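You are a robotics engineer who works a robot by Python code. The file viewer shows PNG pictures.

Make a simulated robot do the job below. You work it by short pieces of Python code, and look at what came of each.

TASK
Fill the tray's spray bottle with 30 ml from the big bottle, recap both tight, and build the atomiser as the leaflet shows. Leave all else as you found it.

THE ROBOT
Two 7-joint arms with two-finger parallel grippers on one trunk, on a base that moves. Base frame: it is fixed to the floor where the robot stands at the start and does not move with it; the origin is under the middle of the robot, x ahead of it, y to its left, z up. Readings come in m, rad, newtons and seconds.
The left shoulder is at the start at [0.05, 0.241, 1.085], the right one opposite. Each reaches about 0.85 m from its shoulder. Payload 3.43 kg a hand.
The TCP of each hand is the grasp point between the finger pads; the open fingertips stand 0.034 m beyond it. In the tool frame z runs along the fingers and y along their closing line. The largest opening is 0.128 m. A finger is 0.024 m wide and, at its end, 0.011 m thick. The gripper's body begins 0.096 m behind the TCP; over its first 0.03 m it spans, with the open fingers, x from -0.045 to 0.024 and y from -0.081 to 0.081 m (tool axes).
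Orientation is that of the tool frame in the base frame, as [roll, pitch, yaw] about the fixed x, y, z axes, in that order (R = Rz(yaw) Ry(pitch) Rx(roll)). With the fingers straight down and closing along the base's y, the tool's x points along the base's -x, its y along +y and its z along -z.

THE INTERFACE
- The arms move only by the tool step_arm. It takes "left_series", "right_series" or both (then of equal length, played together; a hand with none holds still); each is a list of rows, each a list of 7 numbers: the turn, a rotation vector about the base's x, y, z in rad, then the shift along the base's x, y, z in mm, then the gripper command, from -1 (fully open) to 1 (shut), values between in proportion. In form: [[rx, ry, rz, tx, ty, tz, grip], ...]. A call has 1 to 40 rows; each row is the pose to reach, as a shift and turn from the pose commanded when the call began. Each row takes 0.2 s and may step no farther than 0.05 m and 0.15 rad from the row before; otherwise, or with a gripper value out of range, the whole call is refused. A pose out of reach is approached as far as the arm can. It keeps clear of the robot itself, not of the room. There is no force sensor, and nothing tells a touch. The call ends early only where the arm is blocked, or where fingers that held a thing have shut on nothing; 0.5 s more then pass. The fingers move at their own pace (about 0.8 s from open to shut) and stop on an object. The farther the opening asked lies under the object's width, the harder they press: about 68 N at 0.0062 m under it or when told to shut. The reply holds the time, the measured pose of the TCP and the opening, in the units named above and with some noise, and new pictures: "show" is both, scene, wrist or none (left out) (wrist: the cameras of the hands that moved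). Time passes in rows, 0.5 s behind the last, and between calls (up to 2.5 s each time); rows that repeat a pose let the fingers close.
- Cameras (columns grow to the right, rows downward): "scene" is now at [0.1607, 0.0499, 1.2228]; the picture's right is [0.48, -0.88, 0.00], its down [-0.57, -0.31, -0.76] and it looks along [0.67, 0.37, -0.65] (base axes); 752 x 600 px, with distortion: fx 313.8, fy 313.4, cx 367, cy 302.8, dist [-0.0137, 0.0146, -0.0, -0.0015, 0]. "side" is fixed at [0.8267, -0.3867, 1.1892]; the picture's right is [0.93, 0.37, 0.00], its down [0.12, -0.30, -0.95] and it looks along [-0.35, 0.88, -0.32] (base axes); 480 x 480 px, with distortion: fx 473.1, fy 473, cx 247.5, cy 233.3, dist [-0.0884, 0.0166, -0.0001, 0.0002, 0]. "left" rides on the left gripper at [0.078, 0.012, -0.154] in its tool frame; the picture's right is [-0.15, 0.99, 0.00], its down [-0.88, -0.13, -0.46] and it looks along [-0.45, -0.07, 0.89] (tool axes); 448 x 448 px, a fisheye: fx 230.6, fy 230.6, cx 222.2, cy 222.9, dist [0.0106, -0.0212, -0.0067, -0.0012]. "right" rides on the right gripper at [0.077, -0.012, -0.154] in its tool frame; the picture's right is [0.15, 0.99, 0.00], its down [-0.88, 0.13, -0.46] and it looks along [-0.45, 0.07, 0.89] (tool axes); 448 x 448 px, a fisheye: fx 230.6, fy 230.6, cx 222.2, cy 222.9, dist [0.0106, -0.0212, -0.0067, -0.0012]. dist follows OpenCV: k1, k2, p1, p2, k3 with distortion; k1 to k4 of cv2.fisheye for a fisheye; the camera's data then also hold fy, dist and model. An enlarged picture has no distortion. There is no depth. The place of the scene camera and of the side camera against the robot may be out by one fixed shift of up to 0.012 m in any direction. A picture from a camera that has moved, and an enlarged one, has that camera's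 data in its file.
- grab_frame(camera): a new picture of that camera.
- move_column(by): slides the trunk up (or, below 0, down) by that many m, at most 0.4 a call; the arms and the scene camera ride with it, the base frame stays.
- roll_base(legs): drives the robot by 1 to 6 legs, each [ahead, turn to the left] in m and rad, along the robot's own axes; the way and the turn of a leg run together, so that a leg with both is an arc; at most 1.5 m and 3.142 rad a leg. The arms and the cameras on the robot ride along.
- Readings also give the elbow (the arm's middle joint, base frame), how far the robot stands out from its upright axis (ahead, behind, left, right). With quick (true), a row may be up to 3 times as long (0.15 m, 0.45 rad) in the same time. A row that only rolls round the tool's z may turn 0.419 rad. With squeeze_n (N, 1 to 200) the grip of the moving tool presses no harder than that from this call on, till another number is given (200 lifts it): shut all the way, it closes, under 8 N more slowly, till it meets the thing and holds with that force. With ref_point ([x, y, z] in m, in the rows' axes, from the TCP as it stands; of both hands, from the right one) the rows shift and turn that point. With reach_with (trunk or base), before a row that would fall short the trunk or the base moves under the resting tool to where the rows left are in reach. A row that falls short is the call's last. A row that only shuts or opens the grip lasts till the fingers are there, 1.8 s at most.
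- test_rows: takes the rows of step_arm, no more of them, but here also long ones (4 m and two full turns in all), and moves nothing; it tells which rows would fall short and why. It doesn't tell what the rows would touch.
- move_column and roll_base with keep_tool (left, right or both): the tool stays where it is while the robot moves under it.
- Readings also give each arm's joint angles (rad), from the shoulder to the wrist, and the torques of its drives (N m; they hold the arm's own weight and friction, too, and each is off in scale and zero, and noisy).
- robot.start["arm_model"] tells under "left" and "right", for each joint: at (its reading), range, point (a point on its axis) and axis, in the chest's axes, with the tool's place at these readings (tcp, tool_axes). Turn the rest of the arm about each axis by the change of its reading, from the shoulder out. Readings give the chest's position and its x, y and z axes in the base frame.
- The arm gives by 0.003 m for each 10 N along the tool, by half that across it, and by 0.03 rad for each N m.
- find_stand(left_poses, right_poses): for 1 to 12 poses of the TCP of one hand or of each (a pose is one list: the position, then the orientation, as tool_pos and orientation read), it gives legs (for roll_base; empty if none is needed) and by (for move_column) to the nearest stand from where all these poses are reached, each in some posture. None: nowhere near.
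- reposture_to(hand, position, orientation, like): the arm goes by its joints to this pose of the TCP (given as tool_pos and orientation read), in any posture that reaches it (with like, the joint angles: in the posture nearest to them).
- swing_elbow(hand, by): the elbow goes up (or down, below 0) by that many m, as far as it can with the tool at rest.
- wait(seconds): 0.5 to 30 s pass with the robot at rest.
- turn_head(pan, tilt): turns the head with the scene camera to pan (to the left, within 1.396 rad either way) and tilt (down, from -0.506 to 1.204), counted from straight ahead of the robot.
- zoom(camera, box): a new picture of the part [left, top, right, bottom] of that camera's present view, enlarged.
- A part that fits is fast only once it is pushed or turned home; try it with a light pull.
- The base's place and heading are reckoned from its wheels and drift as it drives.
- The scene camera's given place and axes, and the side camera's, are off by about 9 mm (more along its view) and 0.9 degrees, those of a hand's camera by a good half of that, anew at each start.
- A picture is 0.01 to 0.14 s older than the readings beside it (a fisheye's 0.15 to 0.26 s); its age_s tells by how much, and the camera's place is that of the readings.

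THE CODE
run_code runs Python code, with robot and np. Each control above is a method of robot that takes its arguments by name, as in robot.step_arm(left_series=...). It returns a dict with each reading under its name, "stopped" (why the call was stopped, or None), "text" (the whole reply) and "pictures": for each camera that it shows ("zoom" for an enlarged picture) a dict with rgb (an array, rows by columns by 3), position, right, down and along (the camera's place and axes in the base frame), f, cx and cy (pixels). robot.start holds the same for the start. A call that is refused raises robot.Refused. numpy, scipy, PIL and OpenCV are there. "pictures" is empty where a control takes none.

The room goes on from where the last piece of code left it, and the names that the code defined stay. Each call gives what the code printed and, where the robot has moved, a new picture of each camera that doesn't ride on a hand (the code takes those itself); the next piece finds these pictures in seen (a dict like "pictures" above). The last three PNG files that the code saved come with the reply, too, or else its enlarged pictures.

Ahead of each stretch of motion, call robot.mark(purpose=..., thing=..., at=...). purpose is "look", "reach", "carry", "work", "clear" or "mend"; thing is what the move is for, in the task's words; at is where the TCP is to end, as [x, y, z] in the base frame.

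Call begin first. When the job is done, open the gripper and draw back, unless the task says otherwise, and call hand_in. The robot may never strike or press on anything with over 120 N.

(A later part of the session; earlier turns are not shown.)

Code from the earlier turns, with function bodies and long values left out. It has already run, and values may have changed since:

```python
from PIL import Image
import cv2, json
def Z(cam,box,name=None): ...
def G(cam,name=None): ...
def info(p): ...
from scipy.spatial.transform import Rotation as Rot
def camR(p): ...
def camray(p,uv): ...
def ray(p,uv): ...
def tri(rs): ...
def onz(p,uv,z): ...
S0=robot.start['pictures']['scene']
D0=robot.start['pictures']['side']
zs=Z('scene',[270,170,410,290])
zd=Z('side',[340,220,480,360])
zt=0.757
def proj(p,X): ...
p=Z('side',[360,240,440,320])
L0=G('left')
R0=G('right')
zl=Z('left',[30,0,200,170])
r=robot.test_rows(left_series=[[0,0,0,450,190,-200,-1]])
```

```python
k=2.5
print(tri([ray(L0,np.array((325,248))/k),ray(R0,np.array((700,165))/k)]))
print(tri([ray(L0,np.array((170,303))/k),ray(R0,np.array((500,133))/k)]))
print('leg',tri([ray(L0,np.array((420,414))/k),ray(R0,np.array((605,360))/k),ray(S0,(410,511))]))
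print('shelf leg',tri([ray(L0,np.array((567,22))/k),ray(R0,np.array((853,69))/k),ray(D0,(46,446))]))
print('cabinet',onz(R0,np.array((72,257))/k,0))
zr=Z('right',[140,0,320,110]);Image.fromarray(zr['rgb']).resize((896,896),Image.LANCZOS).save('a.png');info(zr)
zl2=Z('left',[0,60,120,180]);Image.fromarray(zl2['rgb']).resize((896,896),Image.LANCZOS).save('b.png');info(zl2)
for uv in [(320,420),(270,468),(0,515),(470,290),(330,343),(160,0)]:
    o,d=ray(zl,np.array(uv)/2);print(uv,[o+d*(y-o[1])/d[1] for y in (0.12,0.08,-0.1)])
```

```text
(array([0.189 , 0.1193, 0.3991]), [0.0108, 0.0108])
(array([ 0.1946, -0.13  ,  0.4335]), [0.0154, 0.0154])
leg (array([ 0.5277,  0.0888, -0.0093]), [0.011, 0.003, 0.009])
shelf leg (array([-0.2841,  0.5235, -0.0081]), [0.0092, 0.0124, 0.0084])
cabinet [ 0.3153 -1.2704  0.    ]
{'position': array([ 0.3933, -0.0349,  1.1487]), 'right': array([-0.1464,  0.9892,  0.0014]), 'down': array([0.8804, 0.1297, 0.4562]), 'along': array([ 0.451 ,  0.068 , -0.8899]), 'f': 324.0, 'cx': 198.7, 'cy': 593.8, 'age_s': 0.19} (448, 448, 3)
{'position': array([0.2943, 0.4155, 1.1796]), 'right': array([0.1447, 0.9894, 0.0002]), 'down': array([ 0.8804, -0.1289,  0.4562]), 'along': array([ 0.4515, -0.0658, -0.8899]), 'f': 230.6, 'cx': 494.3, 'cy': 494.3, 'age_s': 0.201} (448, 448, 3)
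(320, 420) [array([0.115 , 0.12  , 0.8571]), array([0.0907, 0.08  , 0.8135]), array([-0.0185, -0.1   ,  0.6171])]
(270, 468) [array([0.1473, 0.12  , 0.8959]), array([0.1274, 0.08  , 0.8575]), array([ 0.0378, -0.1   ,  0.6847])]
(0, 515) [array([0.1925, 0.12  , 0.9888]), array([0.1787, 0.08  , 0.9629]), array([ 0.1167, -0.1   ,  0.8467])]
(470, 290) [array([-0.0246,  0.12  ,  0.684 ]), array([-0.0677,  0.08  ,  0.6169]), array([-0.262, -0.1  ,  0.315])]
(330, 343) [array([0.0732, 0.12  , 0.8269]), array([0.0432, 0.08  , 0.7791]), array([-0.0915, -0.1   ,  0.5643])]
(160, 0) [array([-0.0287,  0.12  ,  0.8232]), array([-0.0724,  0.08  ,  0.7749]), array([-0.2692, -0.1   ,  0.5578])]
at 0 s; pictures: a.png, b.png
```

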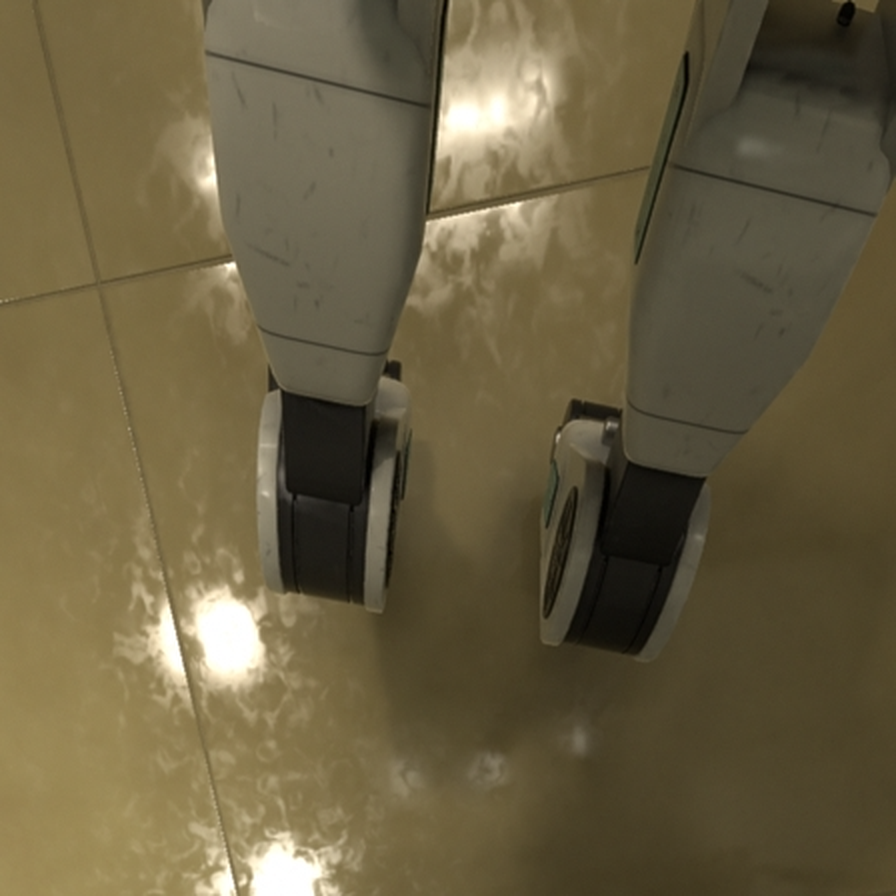

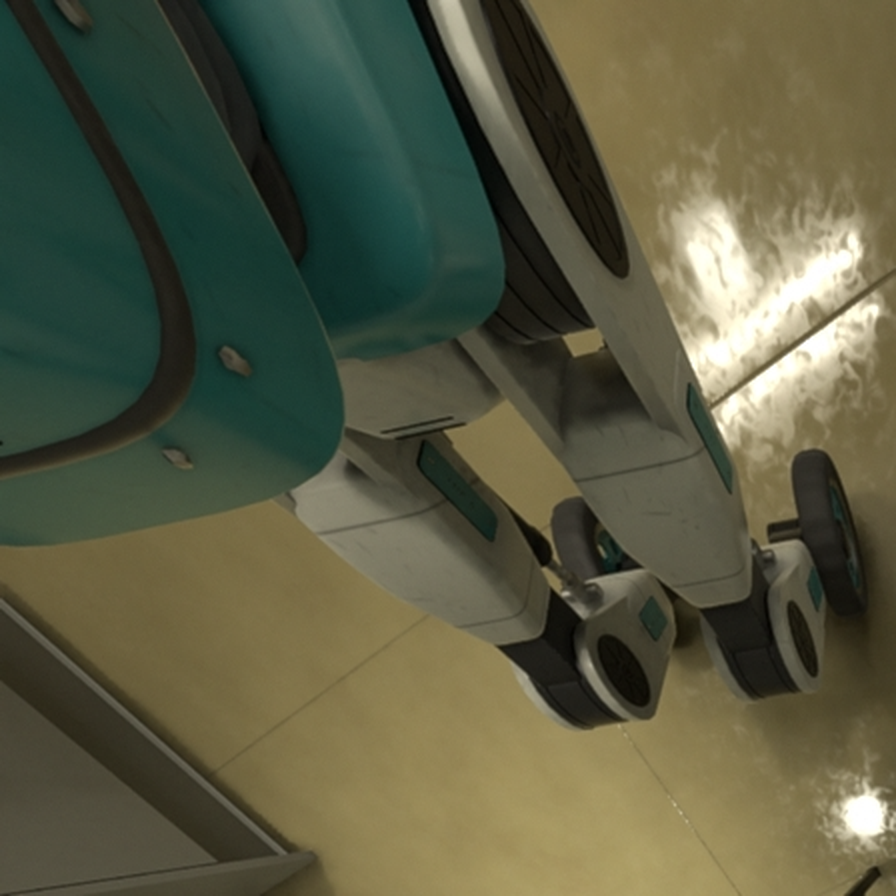

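```python
from scipy.optimize import least_squares
AM=robot.start['arm_model']
def rv(v): return cv2.Rodrigues(np.array(v,float))[0]
def Rz(a): return rv([0,0,a])
def lg(R): return Rot.from_matrix(R).as_rotvec()
AMn={h:{k:np.array(v,float) for k,v in AM[h].items()} for h in AM}
def fk(h,q):
    m=AMn[h];R=np.eye(3);t=np.zeros(3);P=[];A=[]
    for i in range(7):
        a=m['axis'][i]/np.linalg.norm(m['axis'][i]);p=m['point'][i]
        P.append(R@p+t);A.append(R@a)
        Ri=rv(a*(q[i]-m['at'][i]));t=R@(p-Ri@p)+t;R=R@Ri
    return R@m['tcp']+t,R@m['tool_axes'].T,np.array(P),np.array(A)
def ik(h,p,R,q0,it=60):
    q=np.array(q0,float);lo,hi=AMn[h]['range'].T
    for _ in range(it):
        x,Rr,P,A=fk(h,q);e=np.r_[p-x,0.3*cv2.Rodrigues(R@Rr.T)[0].ravel()]
        if np.linalg.norm(e)<2e-4: return q,True
        J=np.vstack([np.cross(A,x-P).T,0.3*A.T])
        dq=J.T@np.linalg.solve(J@J.T+1e-4*np.eye(6),e);dq*=min(1,0.4/np.abs(dq).max())
        q=np.clip(q+dq,lo,hi)
    return q,False
def toC(st,p,R):
    Rb=Rz(st[2]);return Rb.T@(np.array(p)-[st[0],st[1],st[3]]),Rb.T@R
def fromC(st,P): return P@Rz(st[2]).T+[st[0],st[1],st[3]]
TH=0.285
def uv2(u,v,z=0): return Rz(TH)@np.array([u,v,z])
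def touv(p): return np.array(p)@Rz(TH)
def Rdown(yaw): return Rz(yaw)@np.diag([-1.,1,-1])   # yaw 0: camera toward -x
def Rside(yaw,pitch=0): return Rz(yaw)@rv([0,pitch,0])@np.array([[0,0,1.],[0,-1,0],[1,0,0]])
rng=np.random.default_rng(0)
def sols(h,st,p,R,n=40):
    pc,Rc=toC(st,p,R);lo,hi=AMn[h]['range'].T;out=[]
    for _ in range(n):
        q0=rng.uniform(lo,hi);q0[1]=rng.uniform(0,1.4)
        q,ok=ik(h,pc,Rc,q0)
        if ok and q[1]<1.57: out.append((min((q-lo).min(),(hi-q).min()),q,fk(h,q)[2]))
    return sorted(out,key=lambda s:-s[0])
for q4 in (0.035,0.3,0.6,0.9,2.2,2.4,2.513):
    q=AMn['left']['at'].copy();q[3]=q4;P=fk('left',q)[2];print(q4,np.linalg.norm(P[5]-P[1]))
st=(0.21,0.14,-0.3,1.17)
d2r=np.pi/180
def Rpour(dyaw,th,beta,pitch=0):
    d=np.array([np.cos(dyaw),np.sin(dyaw),0]);a=np.cross([0,0,1],d)
    return rv(a*th)@Rside(dyaw+np.pi/2-beta,pitch)
for n,h,p,R in [('big hold','right',[0.594,0.245,0.835],Rside(TH+40*d2r,15*d2r)),('W hold','right',uv2(0.69,-0.04,0.81),Rside(TH+60*d2r,0)),('W2 hold','right',uv2(0.57,-0.05,0.78),Rside(TH+40*d2r,0)),('pour','right',uv2(0.625,0.015,0.845),Rpour(TH-40*d2r,78*d2r,30*d2r,15*d2r)),('cap','left',[0.594,0.245,0.94],Rdown(0)),('teal','left',[0.822,0.593,0.81],Rdown(0)),('gold','left',[0.741,0.582,0.80],Rdown(0)),('W2','left',uv2(0.57,-0.05,0.95),Rdown(0))]:
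    s=sols(h,st,np.array(p),R);print(n,len(s))
    for m,q,P in s[:12:2]: print('  ',round(m,2),q.round(2),'elb',P[3].round(2),'wr',P[5].round(2))
```

```text
0.035 0.6105805251648112
0.3 0.6091035888672075
0.6 0.5945577910308532
0.9 0.5666635451139996
2.2 0.31245584983813995
2.4 0.2584773010754775
2.513 0.22681092786689602
big hold 28
   0.65 [ 0.65  0.26 -1.54  1.74 -0.1  -0.29 -2.35] elb [ 0.23 -0.3  -0.24] wr [ 0.27 -0.   -0.27]
   0.43 [ 0.22  0.14 -1.06  1.74 -2.43  0.46 -0.46] elb [ 0.13 -0.27 -0.3 ] wr [ 0.27 -0.   -0.27]
   0.4 [ 0.02 -0.   -0.83  1.74  0.81 -0.63  2.33] elb [ 0.07 -0.22 -0.31] wr [ 0.27 -0.   -0.27]
   0.36 [-0.02 -0.04 -0.78  1.74 -2.33  0.68 -0.88] elb [ 0.06 -0.21 -0.31] wr [ 0.27 -0.   -0.27]
   0.29 [ 0.54  0.25 -1.42  1.74  0.16 -0.3  -2.72] elb [ 0.21 -0.3  -0.26] wr [ 0.27 -0.   -0.27]
   0.23 [ 0.53  0.25 -1.4   1.74  0.21 -0.3  -2.78] elb [ 0.21 -0.3  -0.26] wr [ 0.27 -0.   -0.27]
W hold 22
   0.58 [ 0.88  0.17 -1.66  0.94  0.07  0.86 -2.32] elb [ 0.29 -0.28 -0.2 ] wr [ 0.45 -0.08 -0.36]
   0.56 [ 0.73  0.16 -1.32  0.94 -0.38  0.88 -2.11] elb [ 0.26 -0.27 -0.23] wr [ 0.45 -0.08 -0.36]
   0.56 [ 0.7   0.15 -1.26  0.94 -0.46  0.9  -2.08] elb [ 0.25 -0.27 -0.23] wr [ 0.45 -0.08 -0.36]
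   0.54 [ 0.66  0.14 -1.18  0.94 -0.56  0.91 -2.04] elb [ 0.25 -0.27 -0.24] wr [ 0.45 -0.08 -0.36]
   0.51 [ 0.6   0.11 -1.03  0.94 -0.74  0.96 -1.96] elb [ 0.23 -0.26 -0.25] wr [ 0.45 -0.08 -0.36]
   0.46 [ 0.54  0.06 -0.86  0.94 -0.94  1.02 -1.9 ] elb [ 0.22 -0.25 -0.26] wr [ 0.45 -0.08 -0.36]
W2 hold 26
   0.77 [ 0.1   0.45 -0.95  1.57 -0.62  0.5  -2.23] elb [ 0.09 -0.36 -0.28] wr [ 0.28 -0.15 -0.39]
   0.63 [-0.12  0.23 -0.57  1.57  1.95 -0.75  1.24] elb [ 0.03 -0.3  -0.3 ] wr [ 0.28 -0.15 -0.39]
   0.51 [ 0.04  0.4  -0.85  1.57  2.35 -0.55  1.02] elb [ 0.08 -0.35 -0.29] wr [ 0.28 -0.15 -0.39]
   0.45 [ 0.91  0.47 -2.12  1.57 -1.93 -0.76 -0.34] elb [ 0.27 -0.37 -0.18] wr [ 0.28 -0.15 -0.39]
   0.25 [ 1.03  0.39 -2.31  1.57 -1.75 -0.9  -0.39] elb [ 0.29 -0.35 -0.16] wr [ 0.28 -0.15 -0.39]
   0.17 [-0.26 -0.24 -0.05  1.57  1.41 -1.24  1.3 ] elb [-0.01 -0.17 -0.3 ] wr [ 0.28 -0.15 -0.39]
pour 16
   0.75 [ 1.02  0.35 -1.58  1.73 -1.7   0.49  0.99] elb [ 0.3  -0.33 -0.16] wr [ 0.37 -0.04 -0.2 ]
   0.74 [ 0.87  0.34 -1.41  1.73 -1.78  0.63  0.94] elb [ 0.28 -0.33 -0.19] wr [ 0.37 -0.04 -0.2 ]
   0.6 [ 1.34  0.29 -1.96  1.73 -1.43  0.17  0.99] elb [ 0.34 -0.31 -0.08] wr [ 0.37 -0.04 -0.2 ]
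   0.5 [ 0.38  0.1  -0.82  1.73 -2.08  1.14  0.7 ] elb [ 0.18 -0.26 -0.28] wr [ 0.37 -0.04 -0.2 ]
   0.39 [ 1.52  0.19 -2.18  1.73  0.87  0.05 -1.15] elb [ 0.36 -0.28 -0.03] wr [ 0.37 -0.04 -0.2 ]
   0.35 [ 0.25 -0.05 -0.63  1.73  0.92 -1.32 -2.57] elb [ 0.14 -0.21 -0.3 ] wr [ 0.37 -0.04 -0.2 ]
cap 9
   0.22 [ 1.77  1.01 -1.77  2.3  -1.51  1.48 -1.57] elb [0.23 0.49 0.03] wr [0.34 0.21 0.01]
   0.2 [ 1.19  0.97 -1.12  2.3   1.49 -1.81  1.57] elb [ 0.23  0.49 -0.06] wr [0.34 0.21 0.01]
   0.0 [ 0.92  0.86 -0.81  2.3  -1.74  2.01 -1.6 ] elb [ 0.23  0.47 -0.12] wr [0.34 0.21 0.01]
   0.0 [ 0.92  0.86 -0.81  2.3  -1.74  2.01 -1.6 ] elb [ 0.23  0.47 -0.12] wr [0.34 0.21 0.01]
   0.0 [ 0.92  0.86 -0.82  2.3   1.4  -2.01  1.54] elb [ 0.23  0.47 -0.12] wr [0.34 0.21 0.01]
teal 16
   0.68 [ 1.14  1.19 -1.36  0.95  1.55 -1.33  0.05] elb [ 0.17  0.52 -0.05] wr [ 0.45  0.61 -0.12]
   0.56 [ 0.88  1.14 -0.88  0.95  1.32 -1.45  0.03] elb [ 0.17  0.52 -0.08] wr [ 0.45  0.61 -0.12]
   0.52 [1.24 0.26 1.53 0.95 1.9  1.49 2.23] elb [ 0.33  0.34 -0.09] wr [ 0.45  0.61 -0.12]
   0.47 [1.19 0.26 1.44 0.95 2.   1.54 2.25] elb [ 0.32  0.34 -0.11] wr [ 0.45  0.61 -0.12]
   0.39 [ 0.66  0.98 -0.32  0.95  0.96 -1.62 -0.05] elb [ 0.17  0.5  -0.13] wr [ 0.45  0.61 -0.12]
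   0.33 [ 1.65  0.39  2.24  0.95 -2.09 -1.07 -0.87] elb [0.33 0.37 0.01] wr [ 0.45  0.61 -0.12]
gold 19
   0.83 [ 1.18  1.46 -1.57  1.42  1.59 -1.18  0.26] elb [ 0.1   0.55 -0.02] wr [ 0.38  0.58 -0.13]
   0.81 [ 1.04  1.46 -1.41  1.42  1.57 -1.2   0.26] elb [ 0.1   0.55 -0.02] wr [ 0.38  0.58 -0.13]
   0.48 [ 1.3   0.08  1.71  1.42 -1.32 -1.42 -1.23] elb [ 0.35  0.28 -0.08] wr [ 0.38  0.58 -0.13]
   0.16 [ 0.17  0.82  0.3   1.42  0.73 -1.84 -0.03] elb [ 0.1   0.47 -0.2 ] wr [ 0.38  0.58 -0.13]
   0.12 [ 1.42  1.46 -1.84  1.42 -1.52  1.15 -2.89] elb [ 0.1   0.55 -0.01] wr [ 0.38  0.58 -0.13]
   0.08 [ 0.23  0.7   0.41  1.42  0.54 -1.92 -0.14] elb [ 0.12  0.45 -0.22] wr [ 0.38  0.58 -0.13]
W2 14
   0.41 [ 1.73  0.51 -1.68  2.11 -1.47  1.48 -1.26] elb [0.33 0.38 0.04] wr [0.34 0.08 0.02]
   0.41 [ 1.82  0.5  -1.77  2.11 -1.42  1.4  -1.27] elb [0.32 0.37 0.06] wr [0.34 0.08 0.02]
   0.33 [ 1.51  0.51 -1.45  2.11  1.57 -1.68  1.89] elb [ 0.33  0.38 -0.02] wr [0.34 0.08 0.02]
   0.17 [ 1.33  0.48 -1.27  2.11  1.48 -1.84  1.88] elb [ 0.33  0.37 -0.06] wr [0.34 0.08 0.02]
   0.06 [ 1.22  0.44 -1.15  2.11  1.41 -1.95  1.87] elb [ 0.32  0.36 -0.09] wr [0.34 0.08 0.02]
   0.0 [ 1.16  0.42 -1.1   2.11  1.38 -2.01  1.86] elb [ 0.32  0.35 -0.11] wr [0.34 0.08 0.02]
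at 0 s; pictures: none, as the robot has not moved
```

```python
ST=dict(robot.start)
def upd(r,quiet=False):
    global ST
    ST.update({k:v for k,v in r.items() if k!='pictures'})
    if r['stopped']: print('STOPPED',r['stopped']);print(r['text'])
    if not quiet: show()
    return r
def show():
    for h in ('left','right'):
        print(h,np.array(ST[h+'_tool_pos']),np.array(ST[h+'_orientation']),'gap',ST[h+'_finger_gap'],'\n  q',np.array(ST[h+'_joint angles']).round(2),'tau',np.array(ST[h+'_joint torques']),'elb',np.array(ST[h+'_elbow']).round(3))
    print('t',ST['time'],'base',ST['robot x, y, heading'],'chest',ST['chest position'])
robot.mark(purpose='reach',thing='atomiser base on the tray',at=[0.822,0.593,0.81])
r=upd(robot.move_column(by=0.10))
p=Z('scene',[55,175,285,405],'a.png')
S1=G('scene');L1=G('left');R1=G('right')
if ST['right_tool_pos'][2]>1.08 and ST['left_tool_pos'][2]>1.1:
    r=upd(robot.roll_base(legs=[[0,0.585],[0.25,0],[0,-0.885]]))
    print(r['text'])
```

```text
left [0.3698 0.404  1.1239] [-3.141  0.    -3.141] gap 0.1278 
  q [-0.15  2.06  0.39  1.85  2.09 -1.64  0.43] tau [ 6.22  9.    5.77 -3.9   0.24 -0.04  0.01] elb [0.09  0.512 1.331]
right [ 0.4711 -0.0232  1.0947] [3.141 0.001 3.141] gap 0.1278 
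  q [ 1.71  0.19 -1.28  1.38 -1.49  1.9  -1.92] tau [13.16 -0.23  6.43 -0.79  0.15  0.14  0.13] elb [ 0.354 -0.28   1.23 ]
t 1.8 base [0.0005, 0.0023, -0.004] chest [0.0002, -0.0, 1.1842]
left [0.6902 0.4113 1.1251] [-3.141  0.001  2.834] gap 0.1278 
  q [-0.15  2.06  0.39  1.84  2.09 -1.64  0.43] tau [ 6.31  7.96  5.09 -3.51  0.09  0.06 -0.01] elb [0.458 0.599 1.331]
right [ 0.656  -0.0266  1.0955] [-3.141 -0.001  2.832] gap 0.1278 
  q [ 1.71  0.19 -1.28  1.38 -1.49  1.9  -1.92] tau [13.   -0.17  5.8  -0.65 -0.01  0.15  0.13] elb [ 0.466 -0.236  1.233]
t 7.6 base [0.2193, 0.1388, -0.311] chest [0.2151, 0.1397, 1.1827]
time: 7.6
left_tool_pos: [0.6902, 0.4113, 1.1251]
left_orientation: [-3.141, 0.001, 2.834]
left_finger_gap: 0.1278
left_joint angles: [-0.152, 2.056, 0.394, 1.845, 2.093, -1.635, 0.428]
left_joint torques: [6.31, 7.96, 5.09, -3.51, 0.09, 0.06, -0.01]
left_elbow: [0.4582, 0.5992, 1.3312]
right_tool_pos: [0.656, -0.0266, 1.0955]
right_orientation: [-3.141, -0.001, 2.832]
right_finger_gap: 0.1278
right_joint angles: [1.709, 0.194, -1.281, 1.377, -1.494, 1.904, -1.923]
right_joint torques: [13.0, -0.17, 5.8, -0.65, -0.01, 0.15, 0.13]
right_elbow: [0.4661, -0.2359, 1.2328]
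trunk travel left (down, up): [-0.355, 0.046]
robot x, y, heading: [0.2193, 0.1388, -0.311]
stands out: [0.516, 0.28, 0.583, 0.349]
chest position: [0.2151, 0.1397, 1.1827]
chest axes: [[0.9522, -0.3055, 0.0], [0.3055, 0.9522, -0.0003], [0.0, 0.0003, 1.0]]
head pan, tilt: [0.503, 0.707]
at 8 s; pictures: scene, side, a.png
```

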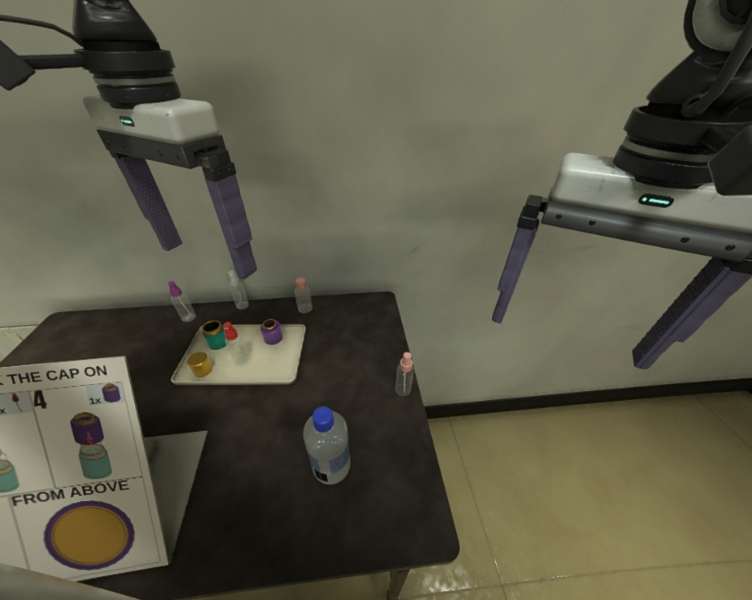

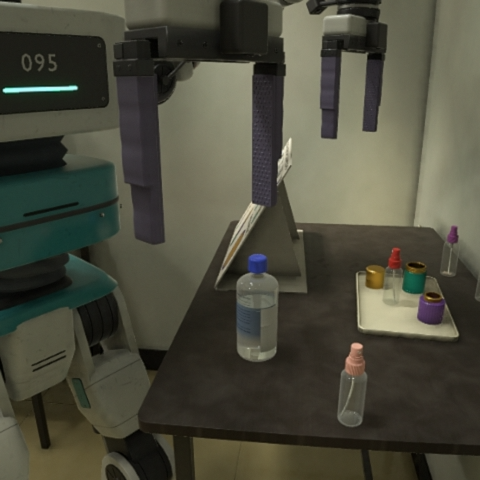

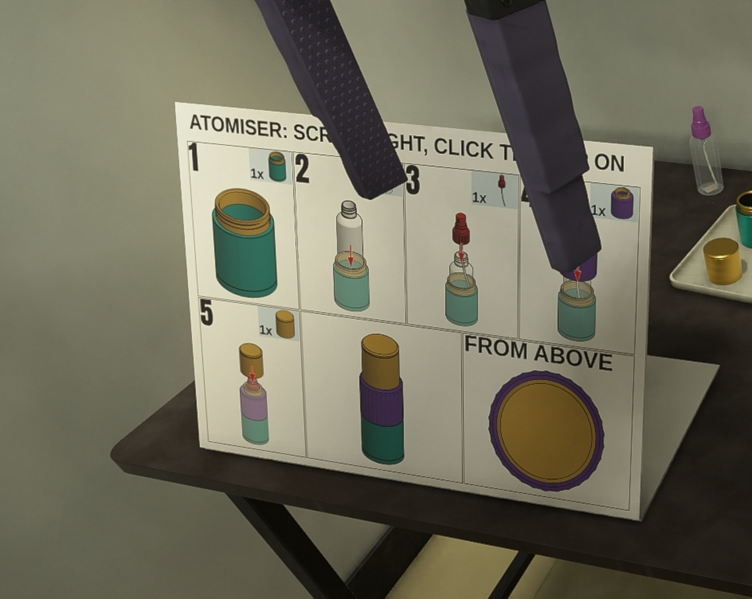

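```python
def pose(h,S=None):
    S=S or ST
    return np.array(S[h+'_tool_pos'],float),Rot.from_euler('xyz',S[h+'_orientation']).as_matrix()
CUR={}
def tag(p,cam):
    p=dict(p);p['cam']=cam;p['st']={k:v for k,v in ST.items() if k not in('pictures','text','arm_model')};return p
def G(cam,name=None):
    r=robot.grab_frame(camera=cam);upd(r,True);p=tag(r['pictures'][cam],cam);CUR[cam]=p
    if name: Image.fromarray(p['rgb']).save(name)
    return p
def Z(cam,box,name=None):
    r=robot.zoom(camera=cam,box=[int(round(b)) for b in box]);upd(r,True);p=tag(r['pictures']['zoom'],cam)
    if name: Image.fromarray(p['rgb']).save(name)
    return p
COR={c:np.zeros(6) for c in ('scene','side','left','right')}
def campose(p,cor=None):
    c=(cor or COR)[p['cam']] if 'cam' in p else np.zeros(6)
    if '_R' not in p: p['_R']=camR(p)
    R=p['_R'];return np.array(p['position'])+R@c[:3],R@rv(c[3:])
def ray(p,uv):
    o,R=campose(p);return o,R@camray(p,uv)
def proj(p,X,cor=None):
    o,R=campose(p,cor);Xc=(np.atleast_2d(np.array(X,float))-o)@R
    if 'dist' not in p: return Xc[:,:2]/Xc[:,2:]*p['f']+[p['cx'],p['cy']]
    K=np.array([[p['f'],0,p['cx']],[0,p.get('fy',p['f']),p['cy']],[0,0,1.]])
    if p.get('model')=='fisheye': uv=cv2.fisheye.projectPoints(Xc.reshape(-1,1,3),np.zeros(3),np.zeros(3),K,np.array(p['dist'],float))[0]
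    else: uv=cv2.projectPoints(Xc.reshape(-1,1,3),np.zeros(3),np.zeros(3),K,np.array(p['dist'],float))[0]
    return uv.reshape(-1,2)
def Zat(cam,X,size,name=None):
    g=G(cam);H,W=g['rgb'].shape[:2];c=proj(g,X)[0];o,R=campose(g)
    dist=np.linalg.norm(X-o) if cam in('left','right') else (X-o)@R[:,2]
    h=max(size/dist*g['f'],24)/2;w=h*W/H
    x0=np.clip(c[0]-w,0,W-2*w);y0=np.clip(c[1]-h,0,H-2*h)
    return Z(cam,[x0,y0,x0+2*w,y0+2*h],name)
def mont(ims,name,cols=None,h=600):
    ims=[i['rgb'] if isinstance(i,dict) else i for i in ims]
    ims=[cv2.resize(i,(round(i.shape[1]*h/i.shape[0]),h),interpolation=cv2.INTER_CUBIC) if i.shape[0]!=h else i for i in ims]
    cols=cols or len(ims);rows=[np.hstack(ims[i:i+cols]) for i in range(0,len(ims),cols)];W=max(r.shape[1] for r in rows)
    Image.fromarray(np.vstack([np.pad(r,((0,0),(0,W-r.shape[1]),(0,0))) for r in rows])).save(name)
def fingerlines(h,S=None,L=0.035):
    S=S or ST;p,R=pose(h,S);g=S[h+'_finger_gap']/2;out=[]
    for s in (-1,1):
        c=[(x,s*y) for x,y in [(-.012,g),(.012,g),(.012,g+.011),(-.012,g+.011)]]
        out.append(np.array([[x,y,.034] for x,y in c+c[:1]])@R.T+p)
        for x,y in c: out.append(np.array([[x,y,.034],[x,y,.034-L]])@R.T+p)
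    return out
def over(p,lines,k=1,gam=1.0,col=(0,255,0)):
    im=(255*(p['rgb']/255.)**gam).astype(np.uint8)
    im=cv2.resize(im,None,fx=k,fy=k,interpolation=cv2.INTER_CUBIC)
    for l in lines:
        uv=(proj(p,l)+.5)*k-.5
        if np.abs(uv).max()<1e4: cv2.polylines(im,[np.round(uv*16).astype(np.int32)],False,col,1,cv2.LINE_AA,4)
    return im
r=robot.grab_frame(camera='scene');print(r['text'],r.keys())
FP={}
for cam,nm in (('side','a.png'),('scene','b.png'),('hand','c.png')):
    ims=[]
    for h in ('left','right'):
        p,R=pose(h)
        for s in (-1,1):
            z=Zat(h if cam=='hand' else cam,p+R@[0,s*0.069,0.02],0.07);FP[cam,h,s]=z
            ims.append(over(z,fingerlines(h),gam=0.7))
    mont(ims,nm,2,ims[0].shape[0])
```

```text
taken dict_keys(['stopped', 'text', 'taken', 'pictures'])
at 8 s; pictures: a.png, b.png, c.png
```

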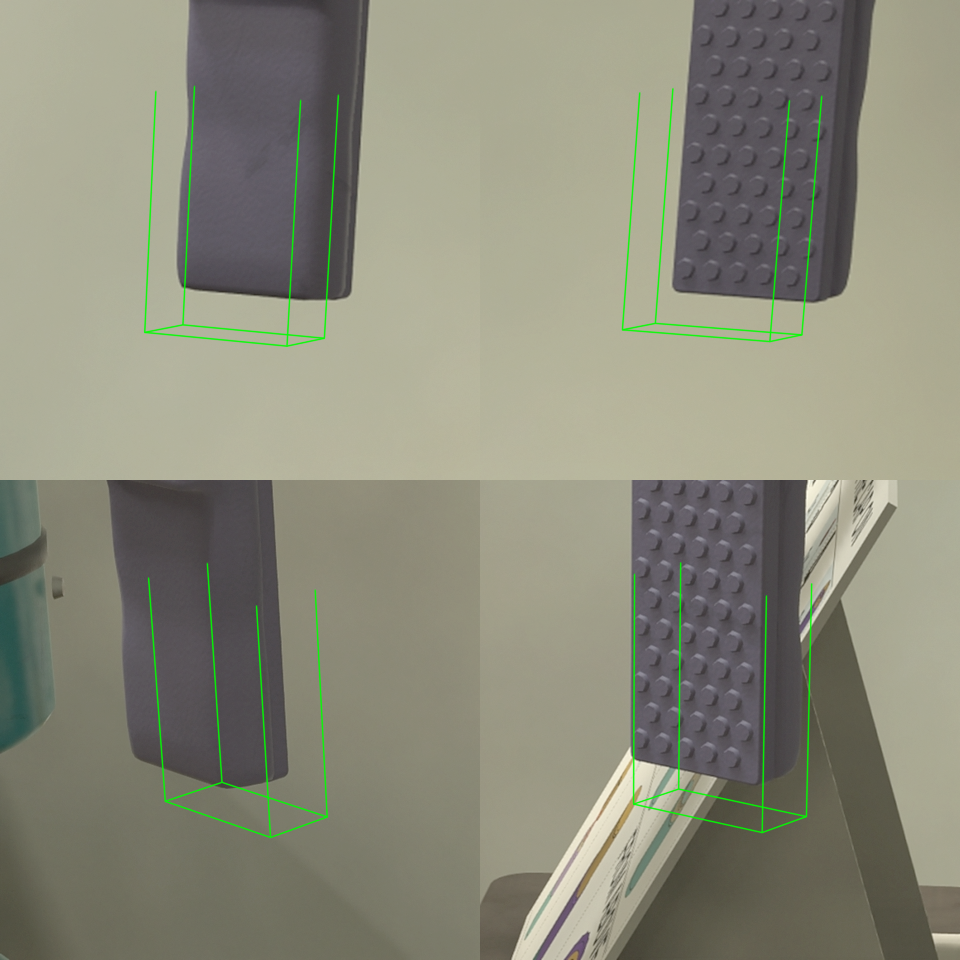

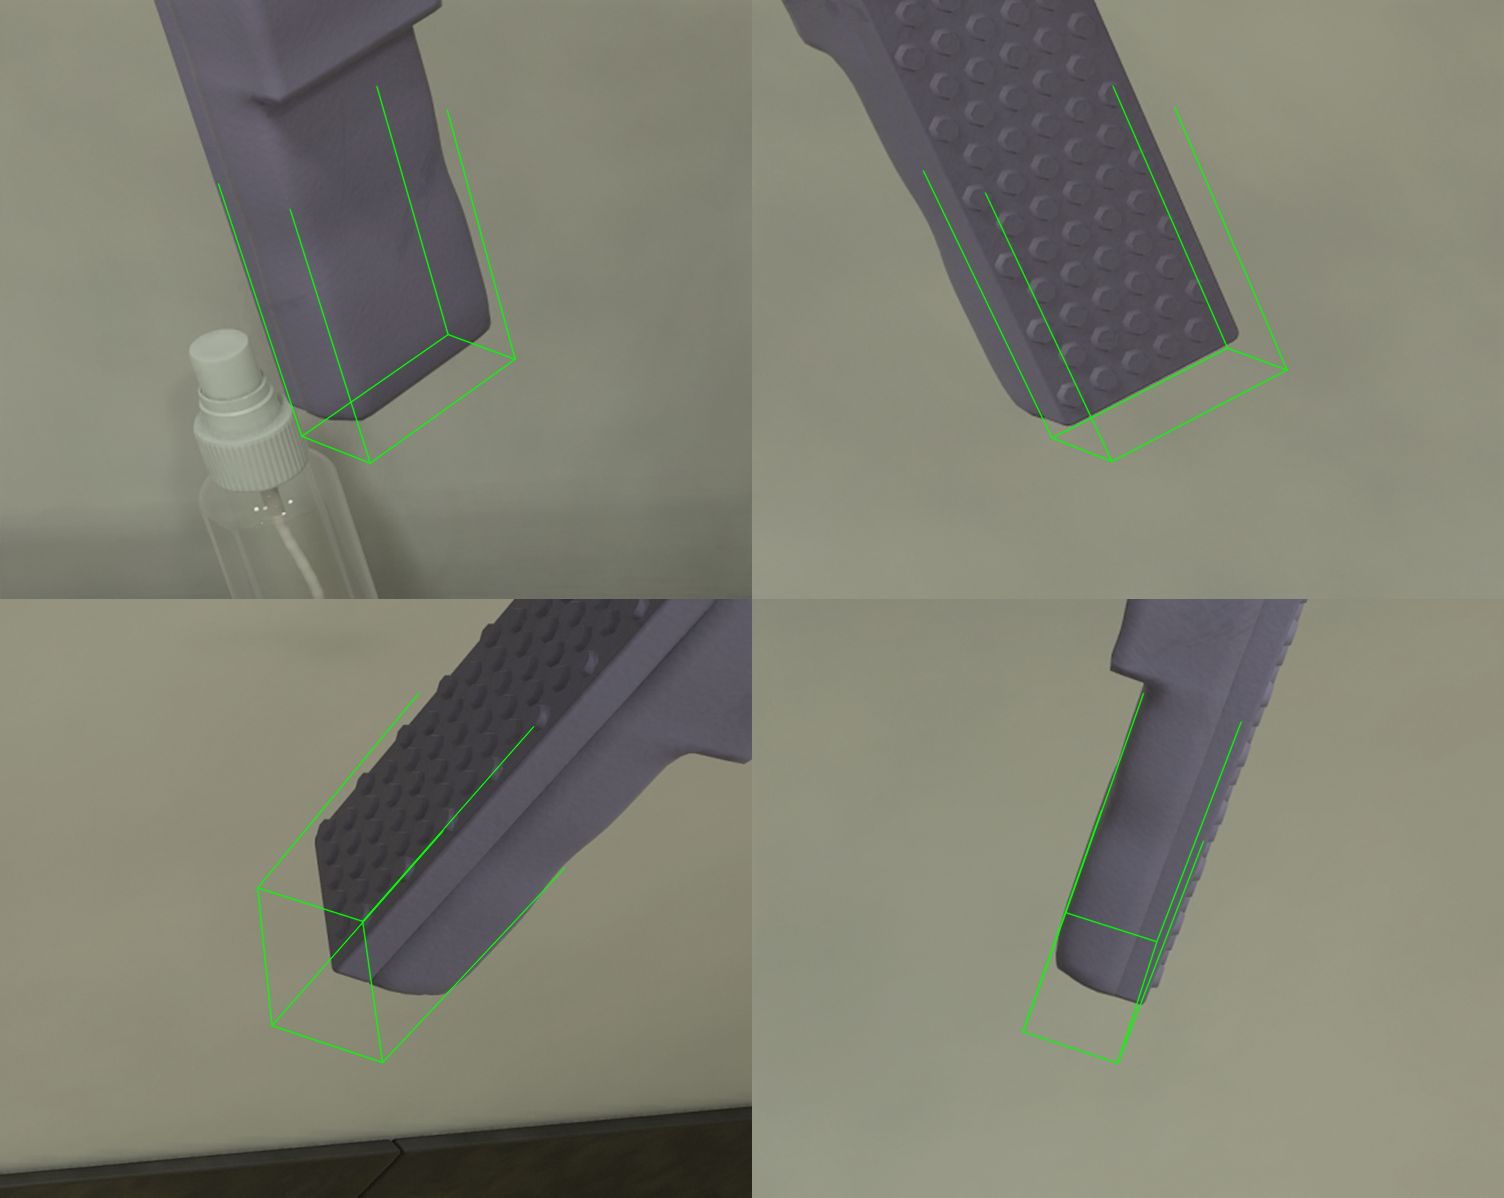

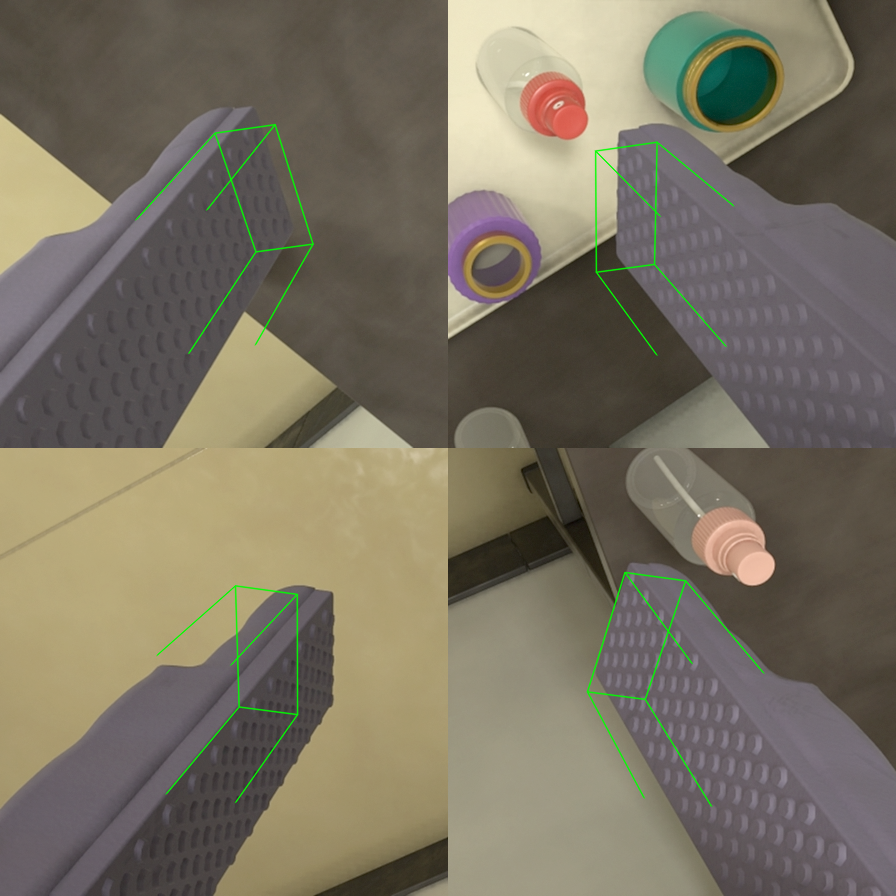

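```python
PTS=[]  # (pic, hand, s, x, uv)
def addp(cam,h,s,x,uv):
    z=FP[cam,h,s];H,W=z['rgb'].shape[:2];PTS.append((z,h,s,x,np.array([uv[0]%W,uv[1]%H],float)))
for a in [('side','left',-1,-1,(351,298)),('side','left',1,1,(672,292)),('side','left',1,-1,(816,302)),('side','right',-1,-1,(289,776)),('side','right',1,1,(631,759)),('side','right',1,-1,(759,784)),
 ('scene','left',-1,1,(292,405)),('scene','left',1,1,(1068,427)),('scene','left',1,-1,(1240,336)),('scene','right',-1,-1,(314,838)),('scene','right',-1,1,(333,971)),('scene','right',1,1,(1142,1005)),
 ('hand','left',-1,1,(253,106)),('hand','left',-1,-1,(293,228)),('hand','left',1,1,(618,130)),('hand','left',1,-1,(617,258)),('hand','right',-1,1,(332,591)),('hand','right',-1,-1,(331,705)),('hand','right',1,1,(629,563)),('hand','right',1,-1,(594,678))]: addp(*a)
OP={}
guess={'teal':([0.822,0.593,0.79],0.10),'purple':([0.8595,0.4675,0.785],0.10),'gold':([0.741,0.582,0.78],0.10),'spray':([0.783,0.512,0.815],0.14),'big':([0.594,0.245,0.84],0.21),'blue':([0.594,0.245,0.91],0.08),'pink':([0.77,0.14,0.815],0.14)}
for cam,nm in (('side','a.png'),('scene','b.png')):
    for n,(X,s) in guess.items(): OP[cam,n]=Zat(cam,np.array(X),s)
    mont([OP[cam,n] for n in ('teal','purple','gold','spray','blue','pink')],nm,3,OP[cam,n]['rgb'].shape[0])
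for n in ('teal','purple','gold','spray','blue'): OP['left',n]=Zat('left',np.array(guess[n][0]),guess[n][1])
OP['right','pink']=Zat('right',np.array(guess['pink'][0]),0.14);OP['right','blue']=Zat('right',np.array(guess['blue'][0]),0.08);OP['right','big']=Zat('right',np.array(guess['big'][0]),0.19)
mont([OP['left',n] for n in ('teal','purple','gold','spray','blue')]+[OP['right',n] for n in ('pink','blue','big')],'c.png',4,448)
```

```text
at 8 s; pictures: a.png, c.png
```

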